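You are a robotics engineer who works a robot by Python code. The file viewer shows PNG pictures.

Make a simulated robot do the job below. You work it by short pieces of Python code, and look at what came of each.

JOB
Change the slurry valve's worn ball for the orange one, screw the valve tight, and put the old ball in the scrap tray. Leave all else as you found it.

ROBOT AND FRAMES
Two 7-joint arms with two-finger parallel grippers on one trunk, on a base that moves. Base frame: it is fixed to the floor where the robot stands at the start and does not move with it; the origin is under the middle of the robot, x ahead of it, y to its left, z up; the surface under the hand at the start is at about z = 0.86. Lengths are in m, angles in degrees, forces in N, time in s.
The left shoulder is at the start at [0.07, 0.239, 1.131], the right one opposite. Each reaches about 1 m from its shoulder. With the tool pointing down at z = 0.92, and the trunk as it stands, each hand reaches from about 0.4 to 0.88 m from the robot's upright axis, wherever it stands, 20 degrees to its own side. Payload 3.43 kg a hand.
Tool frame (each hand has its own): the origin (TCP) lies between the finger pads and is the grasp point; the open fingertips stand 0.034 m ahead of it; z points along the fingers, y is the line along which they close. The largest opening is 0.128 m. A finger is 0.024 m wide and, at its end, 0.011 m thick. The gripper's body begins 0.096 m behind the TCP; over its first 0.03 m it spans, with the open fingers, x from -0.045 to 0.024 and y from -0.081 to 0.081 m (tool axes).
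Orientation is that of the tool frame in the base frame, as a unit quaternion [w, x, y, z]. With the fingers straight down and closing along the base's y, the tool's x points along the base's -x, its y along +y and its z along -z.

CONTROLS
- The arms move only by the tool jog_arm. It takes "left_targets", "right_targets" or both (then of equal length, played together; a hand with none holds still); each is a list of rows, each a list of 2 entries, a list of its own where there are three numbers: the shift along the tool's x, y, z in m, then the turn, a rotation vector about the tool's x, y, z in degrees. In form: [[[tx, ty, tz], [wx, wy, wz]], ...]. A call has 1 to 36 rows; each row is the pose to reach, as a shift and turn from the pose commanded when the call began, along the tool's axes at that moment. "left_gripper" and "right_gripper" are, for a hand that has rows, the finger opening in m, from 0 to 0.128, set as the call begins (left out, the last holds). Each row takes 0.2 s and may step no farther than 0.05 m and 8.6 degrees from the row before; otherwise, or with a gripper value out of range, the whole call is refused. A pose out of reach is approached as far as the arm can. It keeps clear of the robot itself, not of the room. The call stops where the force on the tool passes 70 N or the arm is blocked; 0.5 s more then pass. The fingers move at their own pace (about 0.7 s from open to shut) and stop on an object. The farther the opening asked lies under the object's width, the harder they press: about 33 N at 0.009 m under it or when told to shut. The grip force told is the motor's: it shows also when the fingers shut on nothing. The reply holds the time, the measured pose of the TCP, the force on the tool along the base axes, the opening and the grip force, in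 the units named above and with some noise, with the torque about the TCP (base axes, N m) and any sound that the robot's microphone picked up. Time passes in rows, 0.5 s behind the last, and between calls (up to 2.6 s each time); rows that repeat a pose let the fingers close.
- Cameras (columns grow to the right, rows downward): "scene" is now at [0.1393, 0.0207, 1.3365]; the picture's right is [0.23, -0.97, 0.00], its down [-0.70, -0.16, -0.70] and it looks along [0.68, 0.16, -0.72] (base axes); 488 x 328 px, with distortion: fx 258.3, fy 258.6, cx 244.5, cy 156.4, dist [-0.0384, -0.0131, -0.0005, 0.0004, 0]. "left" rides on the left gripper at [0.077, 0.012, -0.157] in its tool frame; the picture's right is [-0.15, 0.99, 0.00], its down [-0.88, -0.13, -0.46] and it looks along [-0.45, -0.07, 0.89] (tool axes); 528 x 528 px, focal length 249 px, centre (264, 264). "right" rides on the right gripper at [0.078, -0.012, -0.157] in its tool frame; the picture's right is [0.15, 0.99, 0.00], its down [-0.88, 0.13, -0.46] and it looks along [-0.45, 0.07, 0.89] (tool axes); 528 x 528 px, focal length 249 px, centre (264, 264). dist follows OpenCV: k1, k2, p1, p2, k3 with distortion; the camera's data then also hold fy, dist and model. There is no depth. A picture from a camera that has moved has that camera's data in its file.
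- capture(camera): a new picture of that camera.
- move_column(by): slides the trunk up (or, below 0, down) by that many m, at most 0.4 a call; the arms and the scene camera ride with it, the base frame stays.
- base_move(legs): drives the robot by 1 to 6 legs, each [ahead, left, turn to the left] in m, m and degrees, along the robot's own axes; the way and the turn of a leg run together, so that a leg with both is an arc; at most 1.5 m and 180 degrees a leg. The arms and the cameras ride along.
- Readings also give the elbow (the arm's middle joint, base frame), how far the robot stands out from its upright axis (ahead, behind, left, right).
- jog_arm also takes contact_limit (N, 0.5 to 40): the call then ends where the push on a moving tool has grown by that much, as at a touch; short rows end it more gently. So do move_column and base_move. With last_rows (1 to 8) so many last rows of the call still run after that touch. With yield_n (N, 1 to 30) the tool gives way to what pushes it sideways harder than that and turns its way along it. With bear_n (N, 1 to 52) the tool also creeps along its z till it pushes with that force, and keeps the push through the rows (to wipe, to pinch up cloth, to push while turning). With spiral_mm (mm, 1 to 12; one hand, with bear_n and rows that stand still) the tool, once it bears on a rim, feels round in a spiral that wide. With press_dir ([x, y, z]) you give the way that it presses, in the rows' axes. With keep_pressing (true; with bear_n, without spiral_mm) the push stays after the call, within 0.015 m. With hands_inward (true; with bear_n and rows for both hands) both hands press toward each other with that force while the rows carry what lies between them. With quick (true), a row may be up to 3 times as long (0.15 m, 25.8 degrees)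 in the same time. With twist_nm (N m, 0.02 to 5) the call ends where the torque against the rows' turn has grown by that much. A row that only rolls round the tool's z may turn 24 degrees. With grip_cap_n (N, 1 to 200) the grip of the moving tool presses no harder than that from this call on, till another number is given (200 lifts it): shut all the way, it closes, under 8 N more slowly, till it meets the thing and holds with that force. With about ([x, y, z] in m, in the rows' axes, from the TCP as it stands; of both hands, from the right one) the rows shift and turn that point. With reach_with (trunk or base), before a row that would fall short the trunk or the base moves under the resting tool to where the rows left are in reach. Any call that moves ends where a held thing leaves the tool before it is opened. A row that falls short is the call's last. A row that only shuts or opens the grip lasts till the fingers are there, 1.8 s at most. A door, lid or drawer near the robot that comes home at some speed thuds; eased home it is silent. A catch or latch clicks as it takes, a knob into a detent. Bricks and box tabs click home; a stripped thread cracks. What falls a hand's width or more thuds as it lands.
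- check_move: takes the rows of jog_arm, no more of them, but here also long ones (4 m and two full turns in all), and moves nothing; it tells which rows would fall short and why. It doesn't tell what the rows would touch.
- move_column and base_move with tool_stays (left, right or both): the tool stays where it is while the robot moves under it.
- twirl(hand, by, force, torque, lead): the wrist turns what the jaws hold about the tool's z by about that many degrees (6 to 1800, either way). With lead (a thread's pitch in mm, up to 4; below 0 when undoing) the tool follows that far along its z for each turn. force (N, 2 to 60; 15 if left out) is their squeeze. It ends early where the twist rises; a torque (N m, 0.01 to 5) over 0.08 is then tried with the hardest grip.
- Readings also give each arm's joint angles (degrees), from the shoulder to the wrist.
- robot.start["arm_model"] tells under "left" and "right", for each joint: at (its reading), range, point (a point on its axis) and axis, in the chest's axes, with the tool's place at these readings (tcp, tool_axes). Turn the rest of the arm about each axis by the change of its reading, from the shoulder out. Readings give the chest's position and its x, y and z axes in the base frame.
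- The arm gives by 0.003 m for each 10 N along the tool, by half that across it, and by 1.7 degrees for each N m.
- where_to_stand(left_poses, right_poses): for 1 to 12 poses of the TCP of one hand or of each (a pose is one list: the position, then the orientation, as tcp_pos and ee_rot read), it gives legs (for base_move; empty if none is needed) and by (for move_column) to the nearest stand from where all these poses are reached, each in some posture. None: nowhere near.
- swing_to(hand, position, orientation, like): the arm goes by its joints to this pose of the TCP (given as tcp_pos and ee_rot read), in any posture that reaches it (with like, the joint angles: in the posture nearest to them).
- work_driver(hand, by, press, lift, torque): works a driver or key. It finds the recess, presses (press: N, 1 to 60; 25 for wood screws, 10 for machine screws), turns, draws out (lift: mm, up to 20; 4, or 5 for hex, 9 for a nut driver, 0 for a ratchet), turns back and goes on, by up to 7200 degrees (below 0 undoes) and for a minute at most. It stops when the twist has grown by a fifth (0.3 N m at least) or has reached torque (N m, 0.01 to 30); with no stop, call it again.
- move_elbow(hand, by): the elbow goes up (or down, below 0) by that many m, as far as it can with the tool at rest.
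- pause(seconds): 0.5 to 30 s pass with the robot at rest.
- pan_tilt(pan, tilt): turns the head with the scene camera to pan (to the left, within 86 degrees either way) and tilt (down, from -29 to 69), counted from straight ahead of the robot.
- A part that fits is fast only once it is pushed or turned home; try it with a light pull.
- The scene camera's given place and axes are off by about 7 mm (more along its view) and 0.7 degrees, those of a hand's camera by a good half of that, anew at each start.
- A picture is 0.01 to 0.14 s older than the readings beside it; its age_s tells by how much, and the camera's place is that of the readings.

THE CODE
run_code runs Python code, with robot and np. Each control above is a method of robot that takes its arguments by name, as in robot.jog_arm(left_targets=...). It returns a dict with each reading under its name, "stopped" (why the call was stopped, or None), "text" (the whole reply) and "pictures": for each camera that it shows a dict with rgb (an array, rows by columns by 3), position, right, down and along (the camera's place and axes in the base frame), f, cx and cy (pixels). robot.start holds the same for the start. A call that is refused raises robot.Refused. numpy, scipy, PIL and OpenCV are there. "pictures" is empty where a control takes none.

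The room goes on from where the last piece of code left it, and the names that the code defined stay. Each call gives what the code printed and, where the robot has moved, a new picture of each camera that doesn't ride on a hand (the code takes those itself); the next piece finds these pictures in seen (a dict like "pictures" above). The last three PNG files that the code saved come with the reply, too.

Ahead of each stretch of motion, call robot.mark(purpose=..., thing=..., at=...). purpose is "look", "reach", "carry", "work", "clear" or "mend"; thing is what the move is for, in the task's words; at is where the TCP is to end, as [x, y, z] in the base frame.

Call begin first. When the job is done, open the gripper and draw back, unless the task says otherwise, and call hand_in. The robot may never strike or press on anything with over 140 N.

Request:
begin()

```text
The code runs in /workdir/runs/start0.
time_s: 0.0
left_tcp_pos: [0.4628, 0.3245, 1.1853]
left_ee_rot: [0.0, -0.001, 1.0, 0.001]
left_force: [0.1, 0.4, -0.1]
left_ft_torque: [-0.04, -0.02, -0.02]
left_width: 0.1279
left_grip_force: 0.0
left_joint angles: [-15.2, 137.0, 34.1, 110.9, 135.8, -83.5, 39.1]
left_elbow: [0.1794, 0.5175, 1.4384]
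right_tcp_pos: [0.584, -0.0912, 1.1814]
right_ee_rot: [-0.001, 0.0, 1.0, -0.001]
right_force: [-0.5, 0.3, -0.3]
right_ft_torque: [-0.02, 0.01, 0.04]
right_width: 0.1282
right_grip_force: 0.2
right_joint angles: [108.1, 21.4, -71.4, 86.8, -73.1, 115.2, -108.1]
right_elbow: [0.4578, -0.3666, 1.267]
trunk travel left (down, up): [-0.611, 0.329]
robot x, y, heading: [0.0013, -0.0021, 0.1]
stands out: [0.635, 0.299, 0.607, 0.447]
chest position: [0.0045, 0.0013, 1.1297]
chest axes: [[1.0, 0.0, -0.0037], [0.0, 1.0, -0.0008], [0.0037, 0.0008, 1.0]]
head pan, tilt: [13.1, 45.5]
at 0 s; pictures: scene
```

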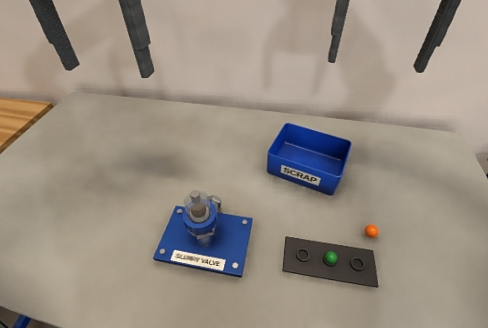

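```python
from PIL import Image
print(robot.start.keys())
print(robot.start['arm_model'])
def save(p,name,scale=1,crop=None):
    im=Image.fromarray(p['rgb'])
    if crop: im=im.crop(crop)
    if scale!=1: im=im.resize((int(im.width*scale),int(im.height*scale)),Image.BICUBIC)
    im.save(name)
P={}
for c in ['scene','left','right']:
    r=robot.capture(camera=c)
    P[c]=r['pictures'][c]
    print(c,{k:v for k,v in P[c].items() if k!='rgb'})
save(P['scene'],'s.png',6,(140,150,300,290))
save(P['left'],'l.png',2);save(P['right'],'r.png',2)
```

```text
dict_keys(['stopped', 'text', 'time_s', 'left_tcp_pos', 'left_ee_rot', 'left_force', 'left_ft_torque', 'left_width', 'left_grip_force', 'left_joint angles', 'left_elbow', 'right_tcp_pos', 'right_ee_rot', 'right_force', 'right_ft_torque', 'right_width', 'right_grip_force', 'right_joint angles', 'right_elbow', 'trunk travel left (down, up)', 'robot x, y, heading', 'stands out', 'chest position', 'chest axes', 'head pan, tilt', 'pictures', 'arm_model'])
{'left': {'at': [-15.16, 137.03, 34.08, 110.93, 135.78, -83.52, 39.15], 'range': [[-66.0, 170.0], [-23.0, 147.0], [-147.0, 147.0], [2.0, 144.0], [-164.0, 164.0], [-115.0, 115.0], [-172.0, 172.0]], 'point': [[0.0659, 0.1623, 0.0007], [0.0659, 0.2385, 0.0008], [0.0901, 0.326, 0.0917], [0.1761, 0.5168, 0.309], [0.2754, 0.4654, 0.3207], [0.4522, 0.322, 0.296], [0.4525, 0.3221, 0.241]], 'axis': [[0.0, -1.0, -0.0008], [0.9662, 0.0002, -0.2579], [-0.1887, -0.681, -0.7075], [0.3957, 0.6066, -0.6895], [-0.772, 0.6263, 0.108], [-0.6305, -0.7762, -0.0053], [-0.0072, -0.001, 1.0]], 'slides': [False, False, False, False, False, False, False], 'tcp': [0.4538, 0.3222, 0.06], 'tool_axes': [[-1.0, -0.0011, -0.0072], [-0.0011, 1.0, 0.001], [0.0072, 0.001, -1.0]]}, 'right': {'at': [108.11, 21.45,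 -71.42, 86.8, -73.07, 115.18, -108.06], 'range': [[-66.0, 170.0], [-23.0, 147.0], [-147.0, 147.0], [2.0, 144.0], [-164.0, 164.0], [-115.0, 115.0], [-172.0, 172.0]], 'point': [[0.0659, -0.1642, 0.0005], [0.0659, -0.2404, 0.0004], [0.1794, -0.2874, 0.0379], [0.4519, -0.3684, 0.139], [0.5102, -0.2893, 0.1939], [0.5738, -0.0924, 0.2918], [0.5741, -0.0923, 0.2368]], 'axis': [[0.0, -1.0, -0.0008], [0.3142, 0.0008, -0.9493], [0.8836, -0.3659, 0.2922], [-0.4085, -0.2973, 0.863], [0.2779, 0.8601, 0.4278], [-0.9507, 0.3101, -0.0058], [0.0063, 0.0008, -1.0]], 'slides': [False, False, False, False, False, False, False], 'tcp': [0.5753, -0.0922, 0.0558], 'tool_axes': [[-1.0, 0.0001, -0.0063], [0.0001, 1.0, 0.0008], [0.0063, 0.0008, -1.0]]}}
scene {'position': array([0.1393, 0.0207, 1.3365]), 'right': array([ 0.226 , -0.9741,  0.    ]), 'down': array([-0.6977, -0.1619, -0.6979]), 'along': array([ 0.6798,  0.1577, -0.7162]), 'f': 258.3, 'cx': 244.5, 'cy': 156.4, 'fy': 258.6, 'dist': array([-0.0384, -0.0131, -0.0005,  0.0004,  0.    ]), 'model': 'radial', 'age_s': 0.082}
left {'position': array([0.3864, 0.3367, 1.3427]), 'right': array([ 1.458e-01,  9.893e-01, -6.000e-04]), 'down': array([ 0.8801, -0.1294,  0.4567]), 'along': array([ 0.4517, -0.0671, -0.8896]), 'f': 248.9, 'cx': 264.0, 'cy': 264.0, 'age_s': 0.091}
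right {'position': array([ 0.5081, -0.0999,  1.3396]), 'right': array([-0.1454,  0.9893, -0.0015]), 'down': array([0.8811, 0.1302, 0.4547]), 'along': array([ 0.45  ,  0.0649, -0.8906]), 'f': 248.9, 'cx': 264.0, 'cy': 264.0, 'age_s': 0.097}
at 0 s; pictures: s.png, l.png, r.png
```

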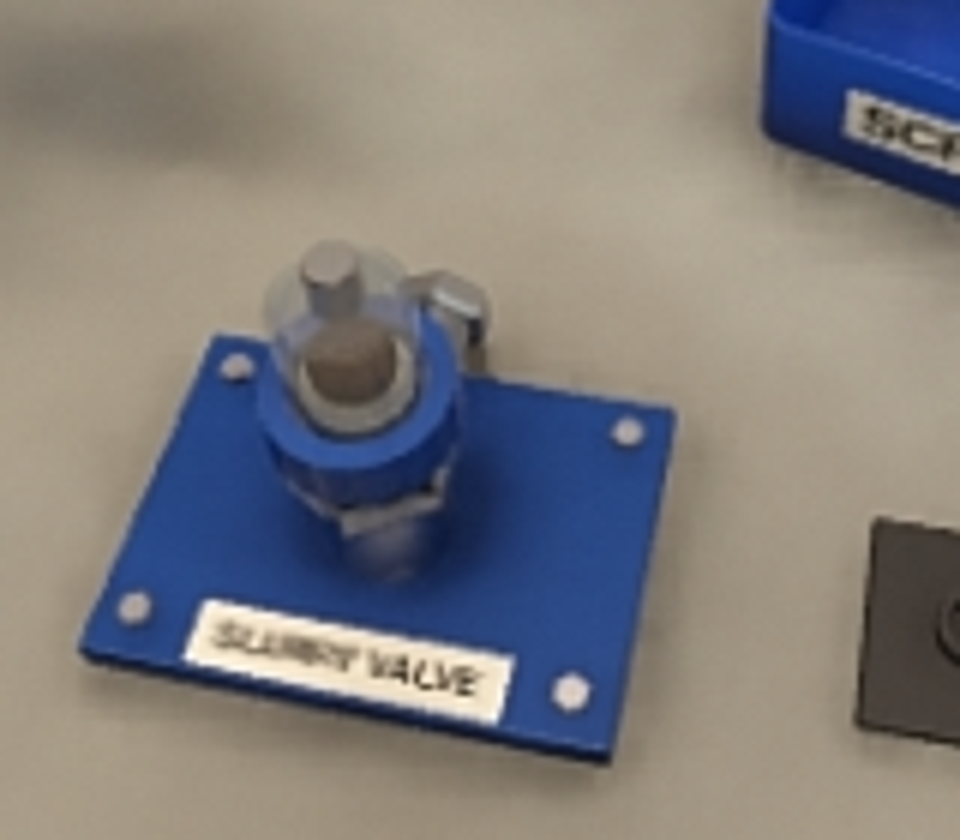

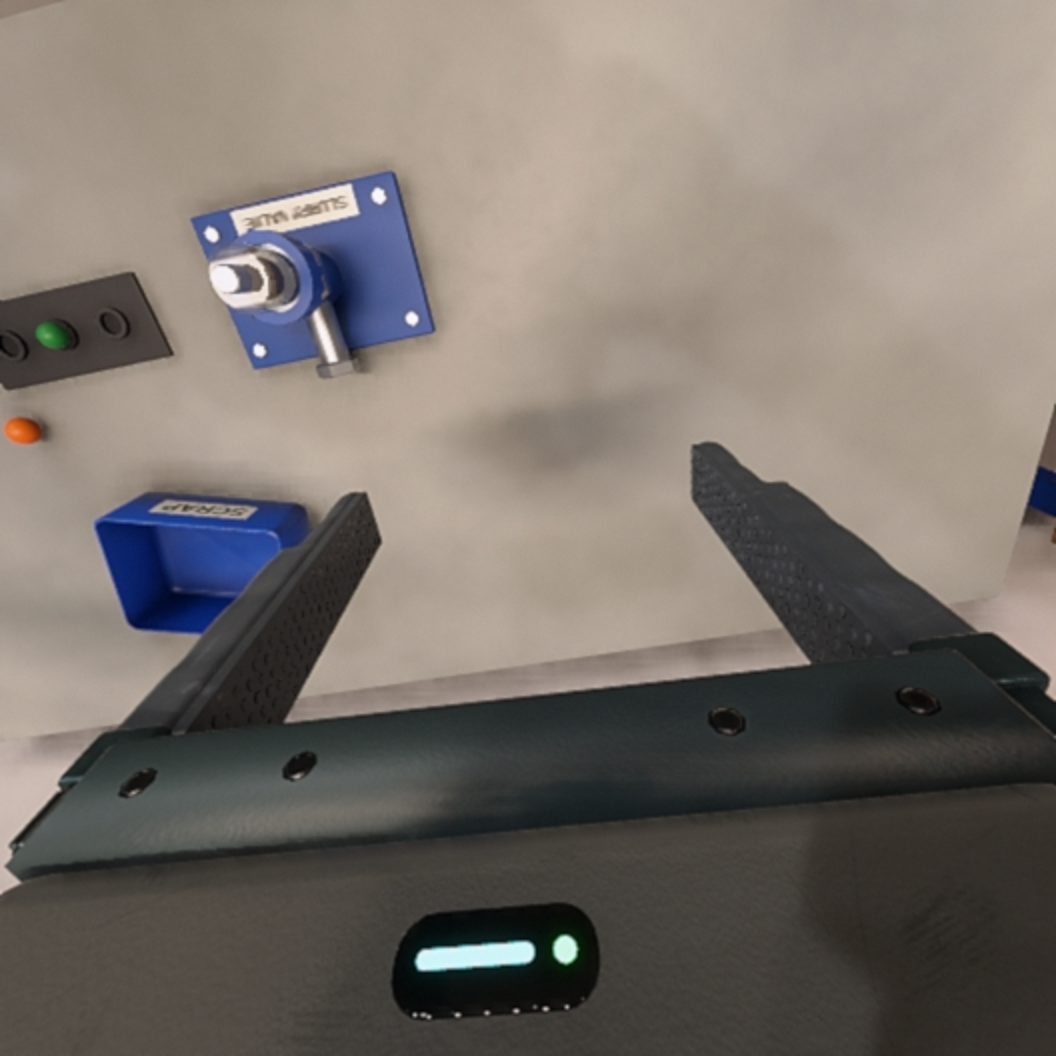

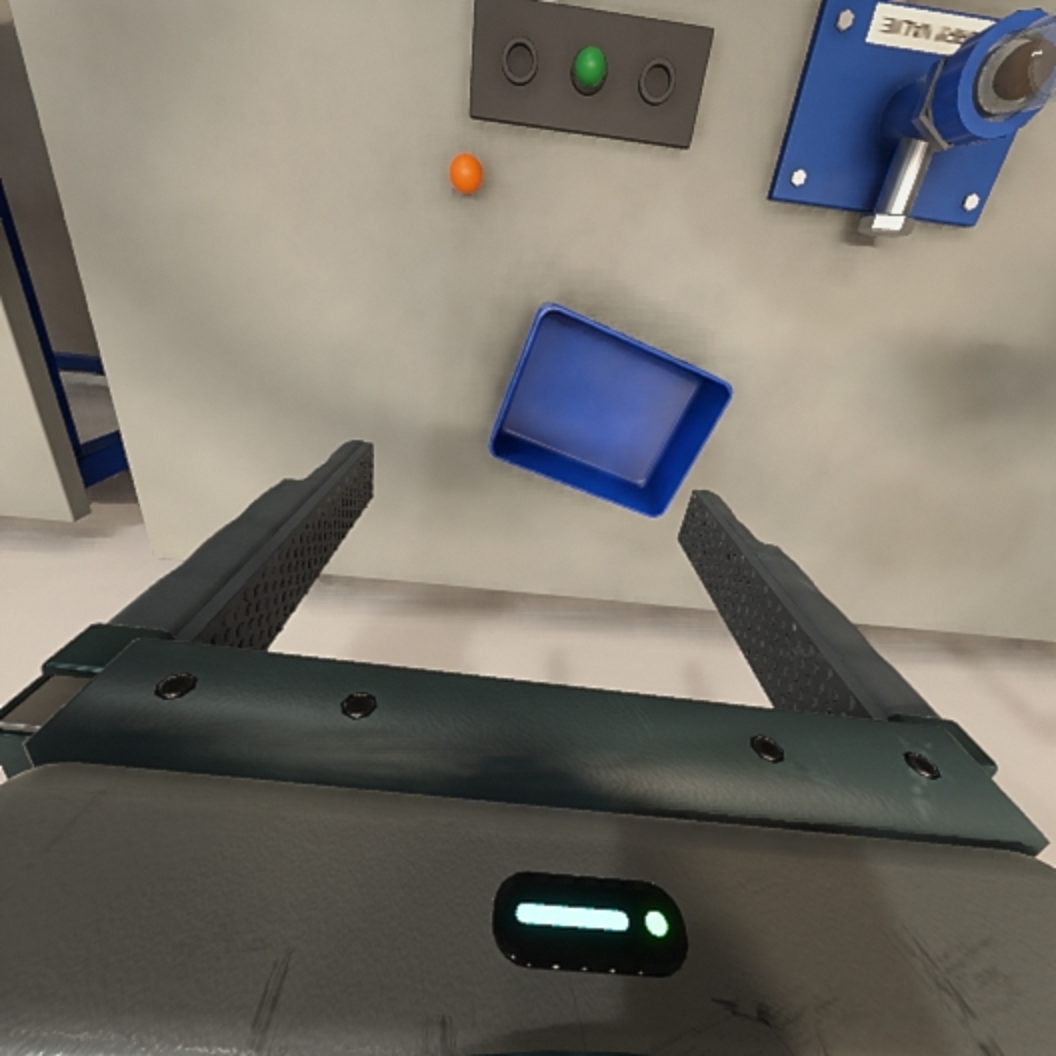

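```python
def avg(c,n=8):
    ps=[robot.capture(camera=c)['pictures'][c] for i in range(n)]
    p=dict(ps[-1]); p['rgb']=np.clip(np.mean([q['rgb'].astype(float) for q in ps],0)+.5,0,255).astype(np.uint8)
    return p
for c in P: P[c]=avg(c)
save(P['scene'],'s.png',12,(165,180,245,260))
save(P['left'],'l.png',10,(90,95,190,195));save(P['right'],'r.png',8,(403,0,528,125))
```

```text
at 0 s; pictures: s.png, l.png, r.png
```

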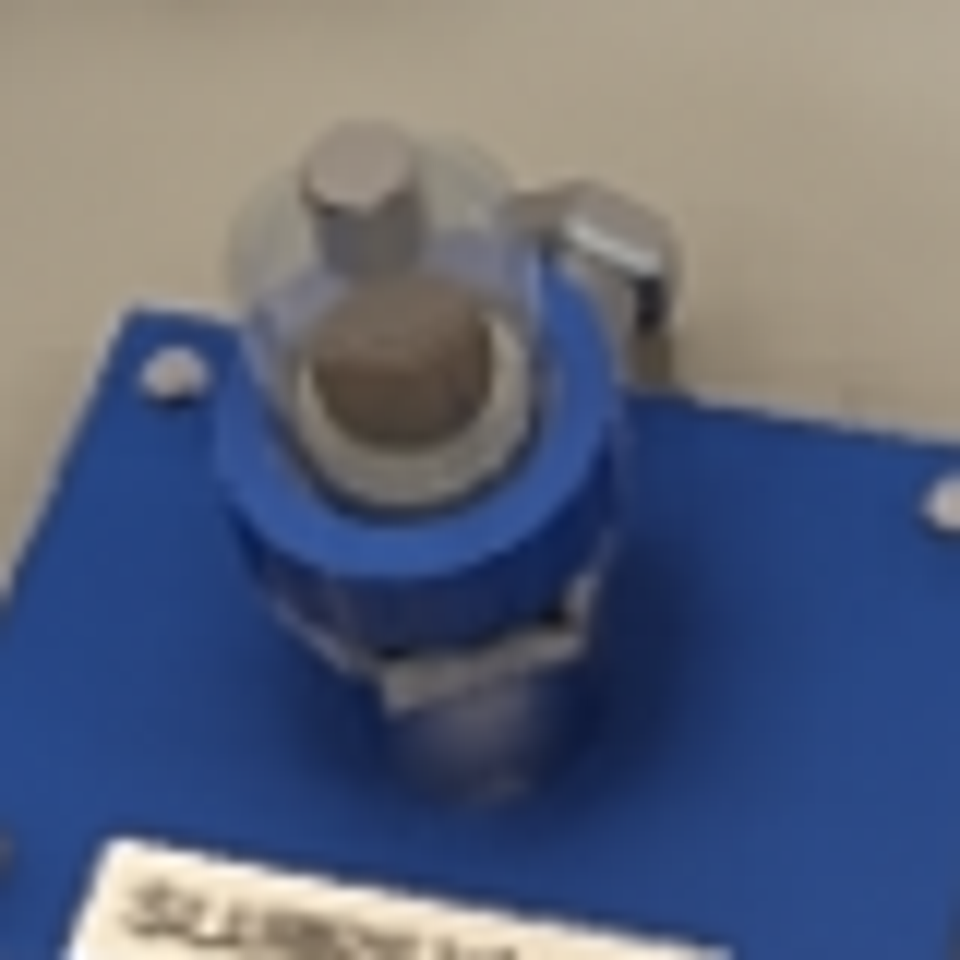

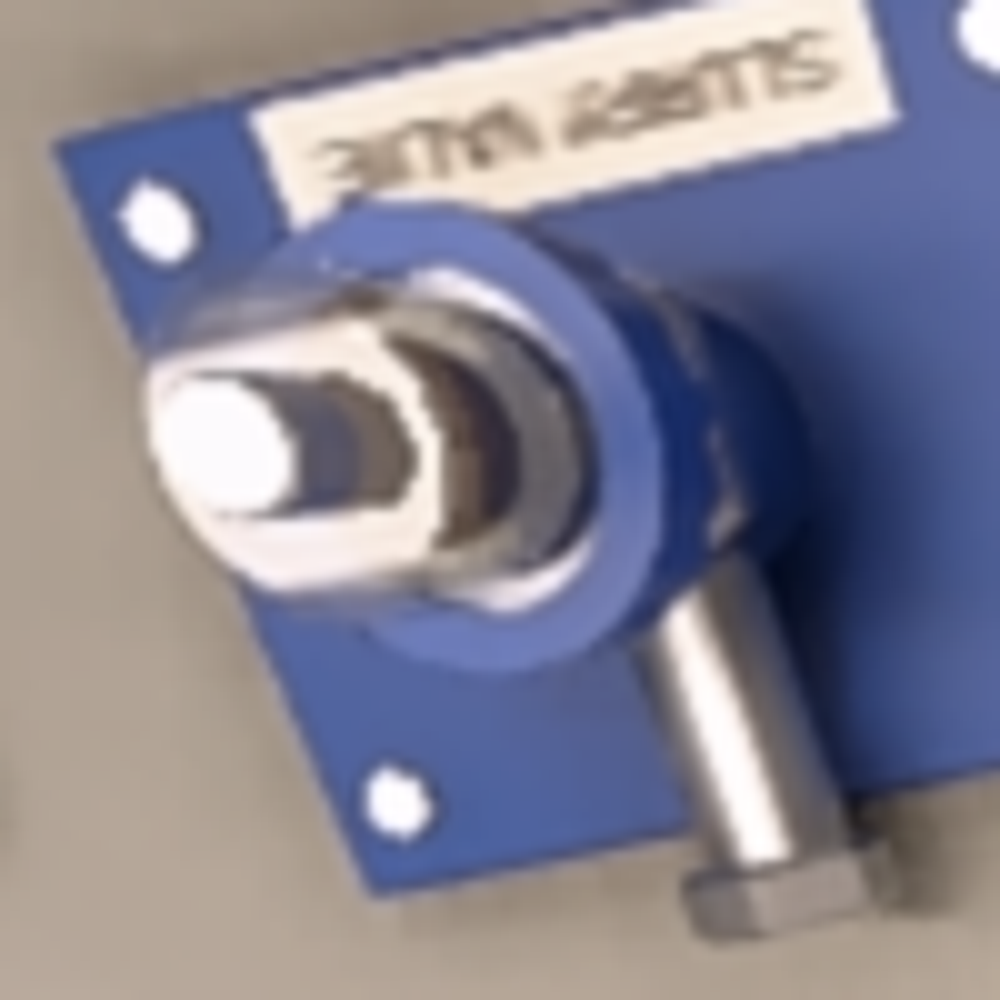

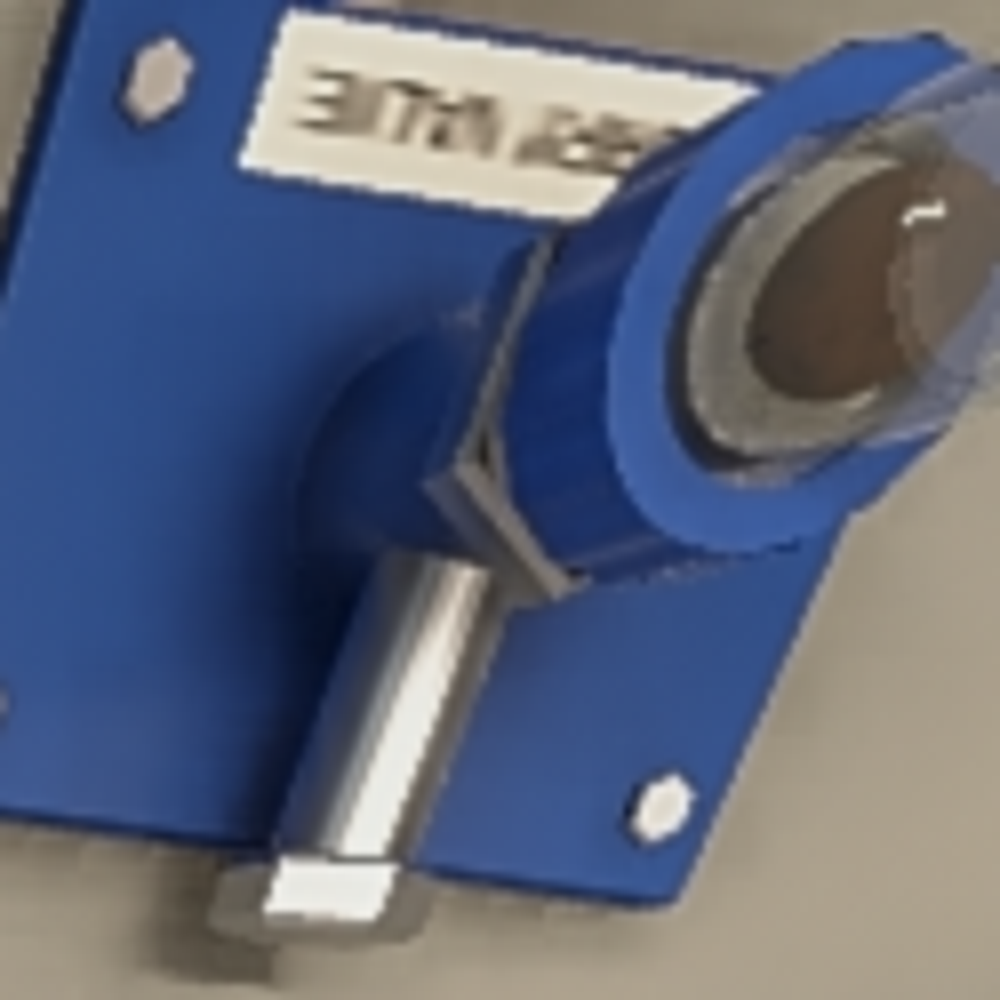

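```python
import cv2
from scipy.spatial.transform import Rotation as R
from scipy.optimize import least_squares
def camR(p):
    M=np.array([p['right'],p['down'],p['along']]).T
    u,s,vt=np.linalg.svd(M); return u@vt
def ray(p,u,v):
    K=np.array([[p['f'],0,p['cx']],[0,p.get('fy',p['f']),p['cy']],[0,0,1]])
    xy=cv2.undistortPoints(np.array([[[u,v]]],float),K,np.array(p.get('dist',np.zeros(5)),float))[0,0]
    d=camR(p)@np.array([xy[0],xy[1],1]); return d/np.linalg.norm(d)
def proj(p,X):
    X=np.atleast_2d(np.array(X,float))
    c=(X-p['position'])@camR(p)
    K=np.array([[p['f'],0,p['cx']],[0,p.get('fy',p['f']),p['cy']],[0,0,1]])
    return cv2.projectPoints(c,np.zeros(3),np.zeros(3),K,np.array(p.get('dist',np.zeros(5)),float))[0][:,0]
def onz(p,u,v,z):
    d=ray(p,u,v); return p['position']+d*(z-p['position'][2])/d[2]
def tri(obs):
    A=np.zeros((3,3));b=np.zeros(3)
    for p,u,v in obs:
        d=ray(p,u,v);M=np.eye(3)-np.outer(d,d);A+=M;b+=M@p['position']
    X=np.linalg.solve(A,b)
    return X,[np.round(proj(p,X)[0]-[u,v],1) for p,u,v in obs]
S,L,Rr=P['scene'],P['left'],P['right']
s6=lambda x,y:(S,140+x/6,150+y/6)
s12=lambda x,y:(S,165+x/12,180+y/12)
l2=lambda x,y:(L,x/2,y/2)
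r2=lambda x,y:(Rr,x/2,y/2)
l10=lambda x,y:(L,90+x/10,95+y/10)
r8=lambda x,y:(Rr,403+x/8,y/8)
pts={'b_nr':[s6(570,692),l10(158,222),r8(158,79)],
'b_nl':[s6(134,608),l2(378,195)],
'b_fl':[s6(236,367),l2(412,318),r8(662,807)],
'b_fr':[s6(627,432),l10(398,802),r2(798,177)],
'stud':[s12(360,165),l10(222,445)],
'ball':[s12(402,360),r8(880,275)],
'nuttop':[s12(415,405),l10(455,435)],
'green':[(S,330.5,258),l2(52,335),r2(590,67)],
'orange':[(S,371.5,231),l2(23,430),r2(466,173)],
}
for k,o in pts.items():
    X,e=tri(o);print(k,X.round(4),e)
save(S,'s.png',5,(260,110,400,300))
```

```text
b_nr [0.3185 0.0856 0.87  ] [array([-3. , -4.3]), array([ 0.3, -2. ]), array([-5.9, -3. ])]
b_nl [0.3119 0.2233 0.8546] [array([ 0.3, -0.2]), array([ 0.2, -0.5])]
b_fl [0.4046 0.2309 0.8665] [array([-2.5, -3.8]), array([ 0.3, -1.5]), array([-6.2, -2.2])]
b_fr [0.4096 0.0888 0.8688] [array([-2.6, -3.9]), array([ 0.2, -2.1]), array([-5.3, -2.1])]
stud [0.3614 0.1522 1.    ] [array([ 0.9, -0.7]), array([ 0.5, -1.3])]
ball [0.3601 0.1596 0.9608] [array([-3.8, -3.6]), array([-7.7, -3.1])]
nuttop [0.3613 0.1529 0.9396] [array([ 0.5, -0.4]), array([ 0.3, -0.8])]
green [ 0.3695 -0.0836  0.8731] [array([-2.8, -4.2]), array([ 0.7, -2.8]), array([-5. , -2.9])]
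orange [ 0.4448 -0.1656  0.8684] [array([-2.7, -3.3]), array([ 0.5, -2.7]), array([-4.4, -1.7])]
at 0 s; pictures: s.png
```

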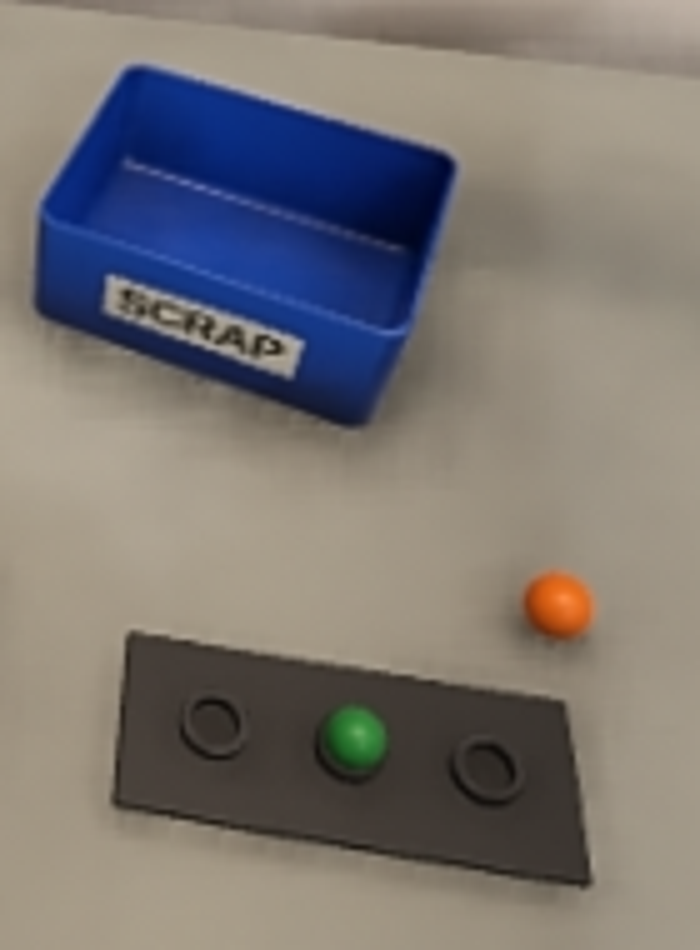

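```python
from PIL import ImageDraw
def tiles(p,cs,name,h=12,sc=12,cols=4):
    n=len(cs);rows=(n+cols-1)//cols;w=2*h*sc
    out=Image.new('RGB',(cols*w,rows*w))
    im=Image.fromarray(p['rgb'])
    for i,(u,v) in enumerate(cs):
        t=im.transform((w,w),Image.EXTENT,(u-h,v-h,u+h,v+h),Image.BICUBIC)
        d=ImageDraw.Draw(t);c=w//2
        for a,b in [(-20,-5),(5,20)]:
            d.line([c+a,c,c+b,c],fill='red');d.line([c,c+a,c,c+b],fill='red')
        d.text((3,3),f'{i}: {u:.1f},{v:.1f}',fill='yellow');d.rectangle([0,0,w-1,w-1],outline='white')
        out.paste(t,((i%cols)*w,(i//cols)*w))
    out.save(name)
O={'S':{'b_nr':(235,265.3),'b_nl':(162.3,251.3),'b_fl':(179.4,211.2),'b_fr':(244.5,222),'green':(331,257.4),'orange':(371.7,231),'m_fl':(286,236.4),'m_fr':(373.2,250.4),'m_nr':(378.2,286.6),'m_nl':(282.6,270.3),'stud':(195,193.8),'p_fr':(252.8,218.3)},
'L':{'b_nr':(105.8,117.2),'b_nl':(189.2,97.7),'b_fl':(206,159.2),'b_fr':(129.8,175.2),'green':(26,167.5),'orange':(11.5,215.2),'m_fl':(86,178),'m_nl':(66.5,136),'stud':(112.2,139.5),'p_fr':(127.2,184.8),'p_fl':(217,166),'p_nr':(95,109.2)},
'R':{'b_nr':(422.7,9.9),'b_fl':(485.8,100.9),'b_fr':(399.2,88.7),'green':(295.2,33.5),'orange':(233,86.7),'m_fl':(345,74.5),'m_fr':(235,58.5),'m_nl':(357,14.2),'p_fr':(384.5,99.7),'p_fl':(487.8,113.3)}}
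tiles(S,list(O['S'].values()),'s.png',h=10);tiles(L,list(O['L'].values()),'l.png',h=10);tiles(Rr,list(O['R'].values()),'r.png',h=12,sc=10)
```

```text
at 0 s; pictures: s.png, l.png, r.png
```

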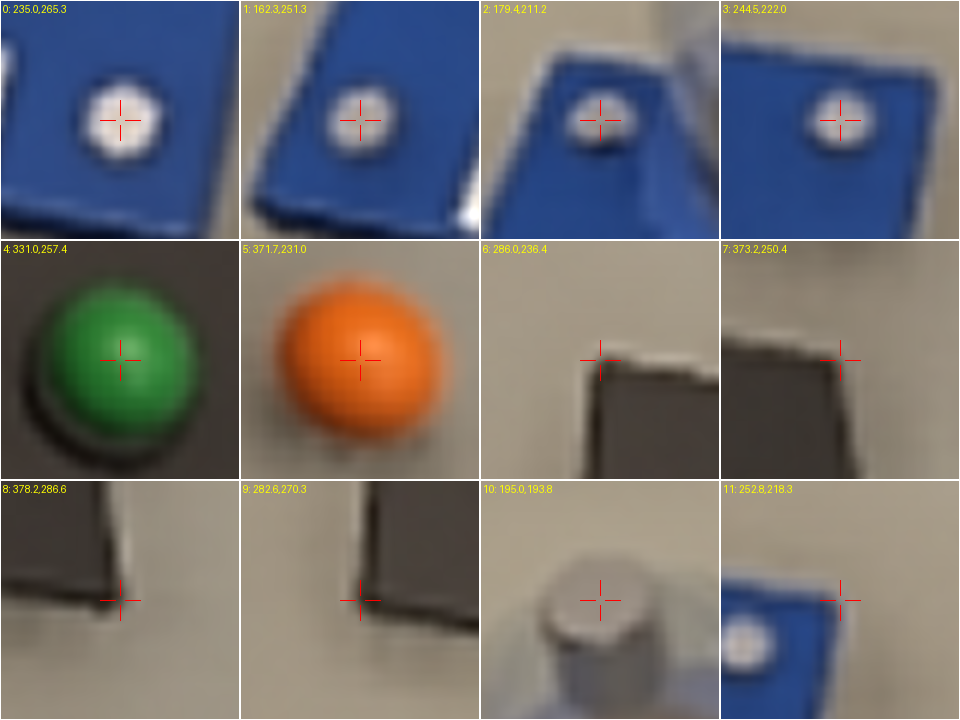

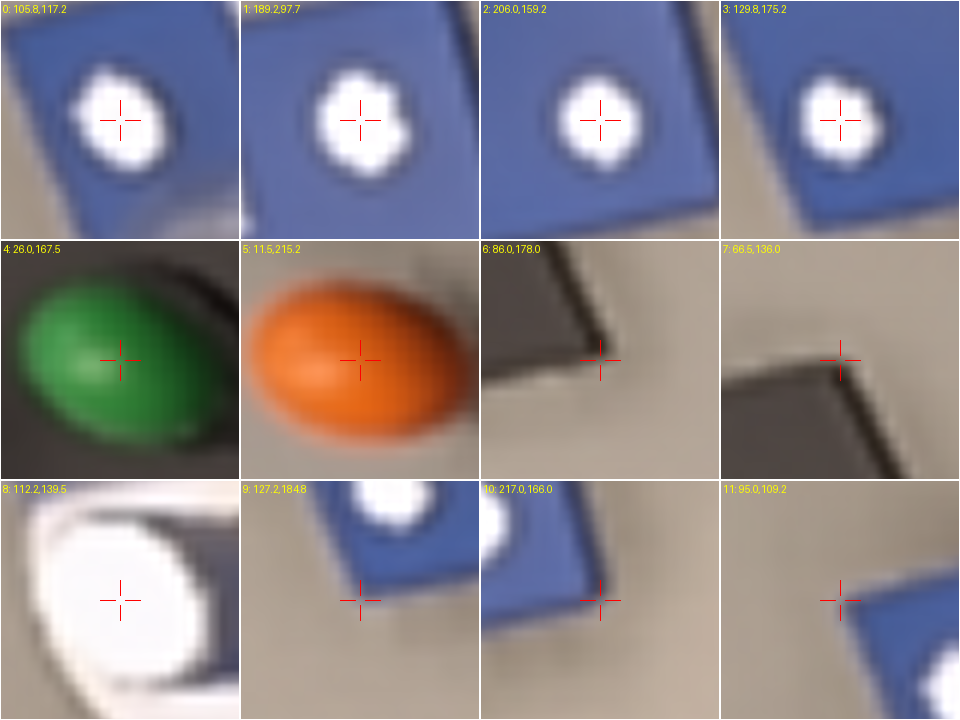

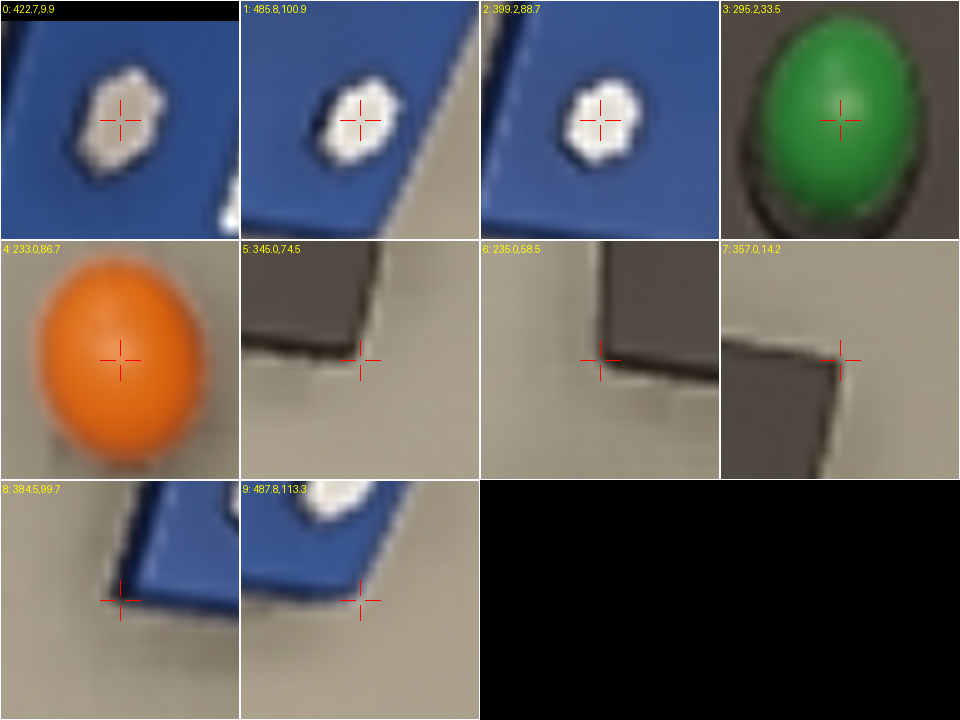

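```python
def overlay(p,name,crop,sc,polys,col='red',gamma=1):
    a=p['rgb'] if gamma==1 else ((p['rgb']/255.)**gamma*255).astype(np.uint8)
    im=Image.fromarray(a).crop(crop);im=im.resize((int(im.width*sc),int(im.height*sc)),Image.BICUBIC)
    d=ImageDraw.Draw(im)
    for X in polys:
        uv=(proj(p,X)-crop[:2])*sc
        d.line([tuple(q) for q in uv],fill=col)
    im.save(name)
def Rq(q): return R.from_quat([q[1],q[2],q[3],q[0]])
def qR(r):
    q=r.as_quat();return [float(q[3]),float(q[0]),float(q[1]),float(q[2])]
st=robot.start
def fingers(pos,rot,w):
    out=[]
    for s in(-1,1):
        X=np.array([[.012,s*w/2,-.05],[.012,s*w/2,.034],[-.012,s*w/2,.034],[-.012,s*w/2,-.05]])
        out.append(Rq(rot).apply(X)+pos)
    return out
overlay(L,'l.png',(120,190,440,350),4,fingers(st['left_tcp_pos'],st['left_ee_rot'],.128),gamma=.6)
overlay(Rr,'r.png',(90,190,410,350),4,fingers(st['right_tcp_pos'],st['right_ee_rot'],.128),gamma=.6)
for h,p in(('left',L),('right',Rr)):
    T=Rq(st[h+'_ee_rot'])
    print(T.inv().apply(p['position']-st[h+'_tcp_pos']),T.inv().as_matrix()@camR(p))
```

```text
[ 0.07637513  0.01266755 -0.15737513] [[-0.14776535 -0.87989702 -0.45160451]
 [ 0.98901908 -0.13026948 -0.06979341]
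 [ 0.00258073 -0.45695853  0.88948426]]
[ 0.07621623 -0.00901623 -0.15803017] [[ 1.45439870e-01 -8.80173771e-01 -4.51820071e-01]
 [ 9.89367065e-01  1.29279901e-01  6.66297071e-02]
 [-2.34466320e-04 -4.56706514e-01  8.89617393e-01]]
at 0 s; pictures: l.png, r.png
```

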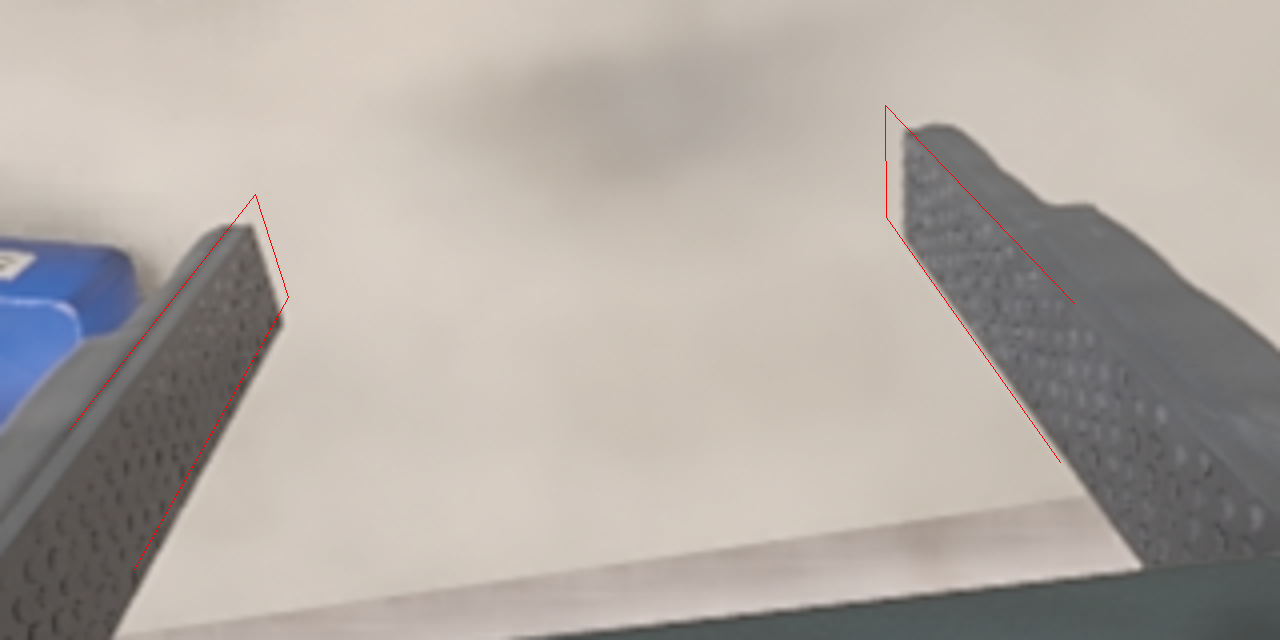

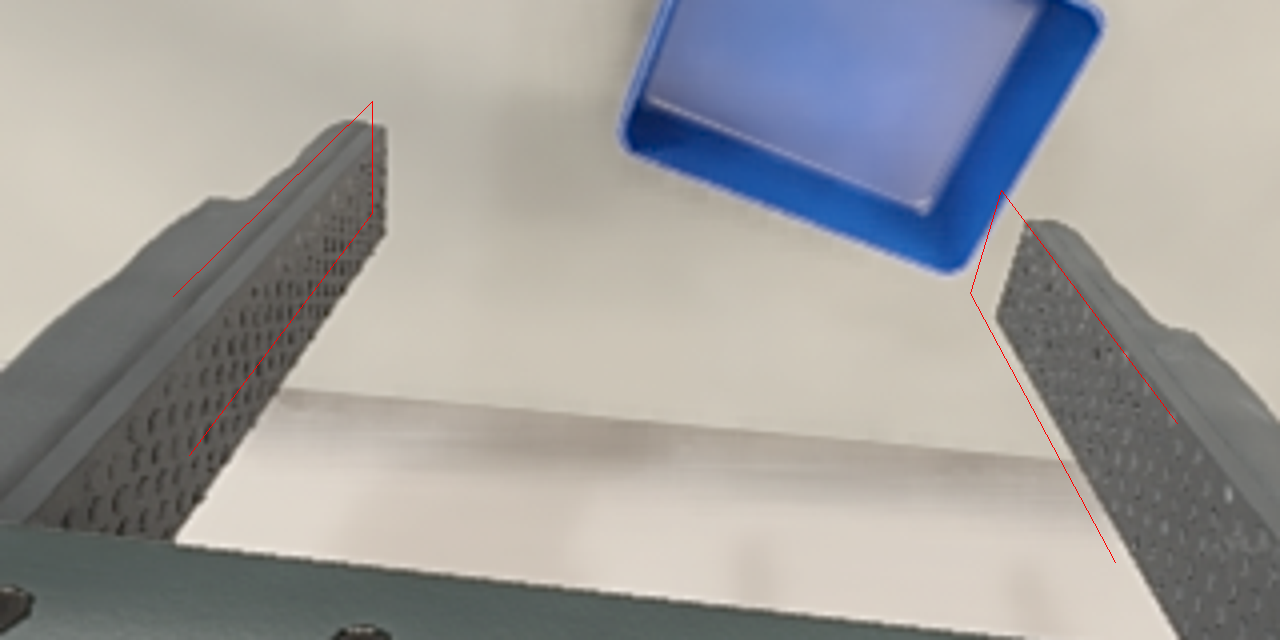

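```python
r=robot.capture(camera='right');print(r['text']);print(r.keys())
overlay(S,'s.png',(20,0,180,100),7,fingers(st['left_tcp_pos'],st['left_ee_rot'],.128),gamma=.6)
overlay(S,'s2.png',(310,0,470,100),7,fingers(st['right_tcp_pos'],st['right_ee_rot'],.128),gamma=.6)
```

```text
taken
dict_keys(['stopped', 'text', 'taken', 'pictures'])
at 0 s; pictures: s.png, s2.png
```

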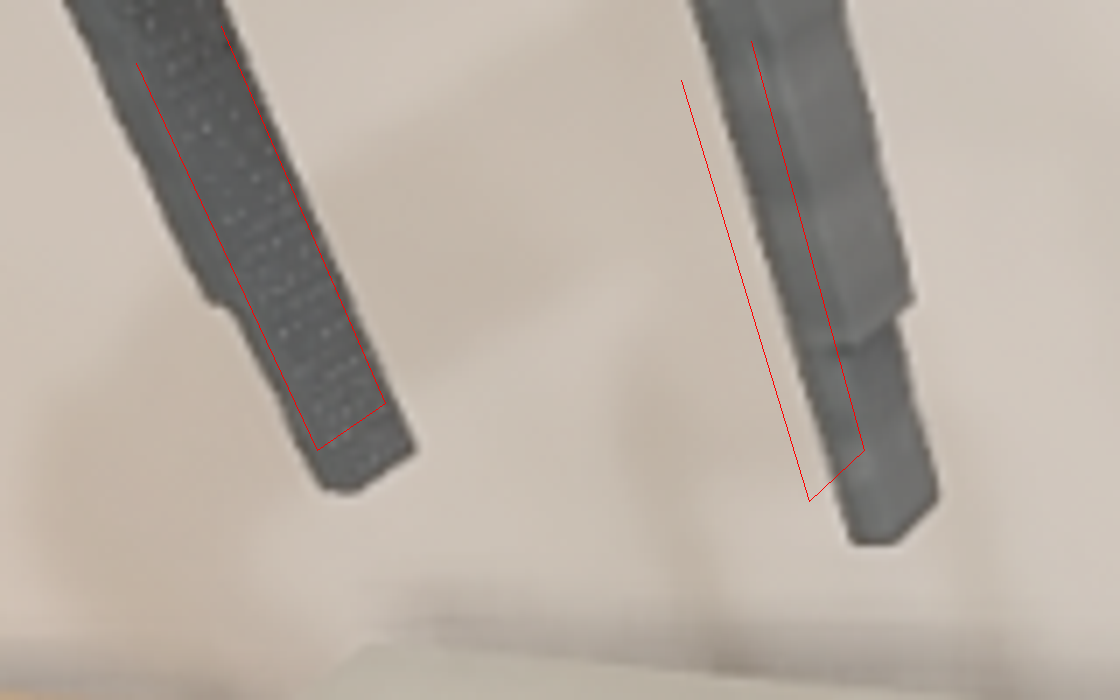

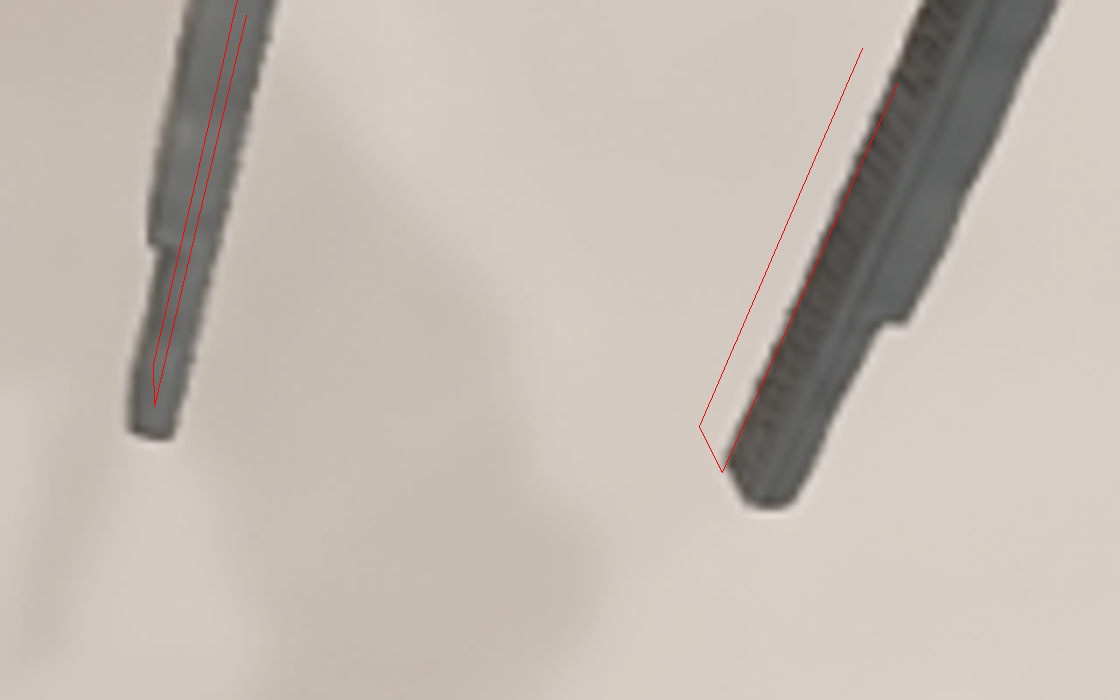

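```python
def corr(p,e):
    q=dict(p);M=camR(p)
    q['position']=p['position']+M@e[:3]
    M2=M@R.from_rotvec(e[3:6]).as_matrix()
    q['right'],q['down'],q['along']=M2.T
    return q
views=[('scene',S,O['S']),('left',L,O['L']),('right',Rr,O['R'])]
# finger observations: (cam, pic, tcp pos, rot, width, sx, sy, u, v)
FO=[]
lp,lq,rp,rq=[np.array(st[k]) for k in('left_tcp_pos','left_ee_rot','right_tcp_pos','right_ee_rot')]
for sx,sy,u,v in[(1,-1,251,226),(-1,-1,283,323),(1,1,905,131),(-1,1,907,240)]: FO.append(('left',L,lp,lq,.128,sx,sy,120+u/4,190+v/4))
for sx,sy,u,v in[(1,-1,386,128),(-1,-1,386,234),(1,1,1027,221),(-1,1,996,318)]: FO.append(('right',Rr,rp,rq,.128,sx,sy,90+u/4,190+v/4))
for sx,sy,u,v in[(1,1,352,495),(-1,1,417,450),(1,-1,852,544)]: FO.append(('scene',S,lp,lq,.128,sx,sy,20+u/7,v/7))
for sx,sy,u,v in[(1,1,174,440),(1,-1,748,505),(-1,-1,724,463)]: FO.append(('scene',S,rp,rq,.128,sx,sy,310+u/7,v/7))
CI={'scene':0,'left':1,'right':2}
def bundle(verbose=True):
    names=sorted({k for c,p,o in views for k in o if sum(k in v[2] for v in views)>1})
    X0=[tri([(p,*o[k]) for c,p,o in views if k in o])[0] for k in names]
    def f(x,rep=False):
        E=x[:18].reshape(3,6);fz,fw,fx=x[18:21];X=dict(zip(names,x[21:].reshape(-1,3)));res=[]
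        for c,p,o in views:
            q=corr(p,E[CI[c]]);ks=[k for k in o if k in X]
            d=proj(q,[X[k] for k in ks])-[o[k] for k in ks];res+=list(d.ravel()/.4)
            if rep:print(c,np.abs(d).max().round(2))
        for c,p,pos,rot,w,sx,sy,u,v in FO:
            Y=Rq(rot).apply([sx*(.012+fx),sy*(w/2+fw),.034+fz])+pos
            d=proj(corr(p,E[CI[c]]),Y)[0]-[u,v];res+=list(d/1.)
            if rep:print('f',c,d.round(1))
        res+=list(E[0,:3]/.007)+list(E[0,3:]/.012)+list(E[1:,:3].ravel()/.004)+list(E[1:,3:].ravel()/.007)+[fz/.002,fw/.001,fx/.001]
        for grp in(['b_nr','b_nl','b_fl','b_fr'],['m_fl','m_fr','m_nl','m_nr']):
            z=np.array([X[k][2] for k in grp if k in X]);res+=list((z-z.mean())/.0003)
        return np.array(res)
    s=least_squares(f,np.r_[np.zeros(21),np.ravel(X0)],x_scale=.001)
    f(s.x,verbose)
    E=s.x[:18].reshape(3,6);X=dict(zip(names,s.x[21:].reshape(-1,3)))
    print('cost',s.cost,'E',(E[:,:3]*1000).round(1),np.degrees(E[:,3:]).round(2),s.x[18:21])
    for k in X:print(k,X[k].round(4))
    return E,X
E,X=bundle()
```

```text
scene 0.3
left 0.56
right 0.43
f left [ 0.2 -0.5]
f left [ 0.2 -0.1]
f left [-0.1  0.2]
f left [-0.5 -0.1]
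f right [0.  0.1]
f right [-0.3  0.1]
f right [-0.1 -0.2]
f right [-0.3 -0.2]
f scene [-0.1 -0.3]
f scene [-0.2 -0.3]
f scene [-0.2 -0. ]
f scene [-0.5  0.1]
f scene [-0.1 -0. ]
f scene [ 0.  -0.4]
cost 10.467464484740706 E [[-5.2 -4.5 -2.8]
 [-0.6 -4.2  2.8]
 [-4.9 -4.3 -0.5]] [[ 0.57 -0.22  0.24]
 [ 0.26 -0.22  0.03]
 [ 0.13  0.25 -0.2 ]] [-0.0010548   0.00124492 -0.0005123 ]
b_fl [0.4016 0.231  0.8747]
b_fr [0.4071 0.0907 0.8748]
b_nl [0.3113 0.2276 0.8748]
b_nr [0.3169 0.0873 0.8748]
green [ 0.3684 -0.0812  0.878 ]
m_fl [0.4002 0.0047 0.8641]
m_fr [ 0.4063 -0.1643  0.8641]
m_nl [0.3312 0.0023 0.864 ]
orange [ 0.4429 -0.1624  0.8736]
p_fl [0.4156 0.2465 0.8704]
p_fr [0.4229 0.0762 0.8684]
stud [0.3593 0.159  1.0128]
at 0 s; pictures: none, as the robot has not moved
```

```python
Sc,Lc,Rc=corr(S,E[0]),corr(L,E[1]),corr(Rr,E[2])
cm={id(S):Sc,id(L):Lc,id(Rr):Rc}
C=lambda o:(cm[id(o[0])],o[1],o[2])
V=np.array([.3592,.1591])
def fitcirc(obs,z0,r0,free=False):
    def f(x):
        c=V+(x[2:] if free else 0)
        return [np.linalg.norm(onz(p,u,v,x[0])[:2]-c)-x[1] for p,u,v in obs]
    s=least_squares(f,[z0,r0]+([0,0] if free else []));print(s.x.round(4),(s.fun*1000).round(1));return s.x
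nt=[s12(400,577),s12(217,430),s12(615,390),s12(290,545),s12(540,530),l10(660,490),l10(510,672),l10(410,200),l10(580,290),r8(610,400),r8(740,552),r8(700,165),r8(920,35)]
fitcirc([C(o) for o in nt],.95,.03)
nb=[s12(410,657),s12(555,612),l10(708,480),r8(505,430),r8(590,578),r8(555,245)]
fitcirc([C(o) for o in nb],.93,.03)
print('ball',tri([C(o) for o in pts['ball']]))
for k,o in {'tnl':[(S,260+42/5,110+212/5),r2(731,388),l2(302,537)],'tnr':[(S,260+403/5,110+332/5),r2(545,304),l2(96,521)],'tfr':[(S,260+457/5,110+160/5),r2(490,453),l2(130,627)],'tfl':[(S,260+132/5,110+65/5),r2(660,517)]}.items():
    print(k,tri([C(a) for a in o[:2]]))
def circ(c,z,r):
    t=np.linspace(0,2*np.pi,49);return np.c_[c[0]+r*np.cos(t),c[1]+r*np.sin(t),np.full(49,z)]
for p,uv,rad in((Rc,(233,86.7),8.3),(Sc,(371.7,231),6.4)):
    print(rad/p['f']*((X['orange']-p['position'])@p['along']))
```

```text
[0.9579 0.0288] [ 0.2 -0.8  0.2 -0.8  0.9  0.5  0.6 -0.3  0.2 -0.5  0.2 -0.7  0.2]
[0.9358 0.0289] [ 0.4  1.1 -1.3 -1.  -0.3  1. ]
ball (array([0.35863992, 0.15918489, 0.96781983]), [array([0., 0.]), array([0.1, 0. ])])
tnl (array([0.56036942, 0.06938385, 0.9307838 ]), [array([0.3, 0.3]), array([0.5, 0.3])])
tnr (array([ 0.52193209, -0.08886942,  0.93208745]), [array([0.4, 0.2]), array([0.5, 0.3])])
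tfr (array([ 0.64393842, -0.11750083,  0.92757531]), [array([-0.3, -0.1]), array([-0.4, -0.2])])
tfl (array([0.68054655, 0.04301585, 0.92930612]), [array([-0.1, -0.1]), array([-0.2, -0.1])])
0.012759713819468565
0.01262370168491134
at 0 s; pictures: none, as the robot has not moved
```

```python
mod=[circ(V,.958,.0288),circ(V,.934,.0288),circ(V,.958,.02),circ(V,.995,.02),circ(V,1.013,.0075),circ(V,.995,.0075)]
overlay(Sc,'s.png',(165,180,245,260),12,mod);overlay(Lc,'l.png',(90,95,190,195),10,mod);overlay(Rc,'r.png',(403,0,528,125),8,mod)
def Rdown(yaw): return R.from_euler('z',yaw,degrees=True)*Rq([0,0,1,0])
for yaw in(-90,-45,0,45,90):
    print(yaw,robot.where_to_stand(left_poses=[[*V,.972]+qR(Rdown(yaw)),[*V,1.07]+qR(Rdown(yaw))])['text'].replace('\n',' | '))
    print(yaw,'R',robot.where_to_stand(right_poses=[[*V,.995]+qR(Rdown(yaw)),[*V,1.07]+qR(Rdown(yaw)),[.443,-.162,.9]+qR(Rdown(yaw)),[.6,-.02,.91]+qR(Rdown(yaw))])['text'].replace('\n',' | '))
```

```text
-90 legs: [] | by: 0.0
-90 R legs: [] | by: 0.0
-45 legs: [] | by: 0.0
-45 R legs: [] | by: 0.0
0 legs: [] | by: 0.0
0 R legs: [] | by: 0.0
45 legs: [] | by: 0.0
45 R legs: [] | by: 0.0
90 legs: [] | by: 0.0
90 R legs: [] | by: 0.0
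at 0 s; pictures: scene, s.png, l.png, r.png
```

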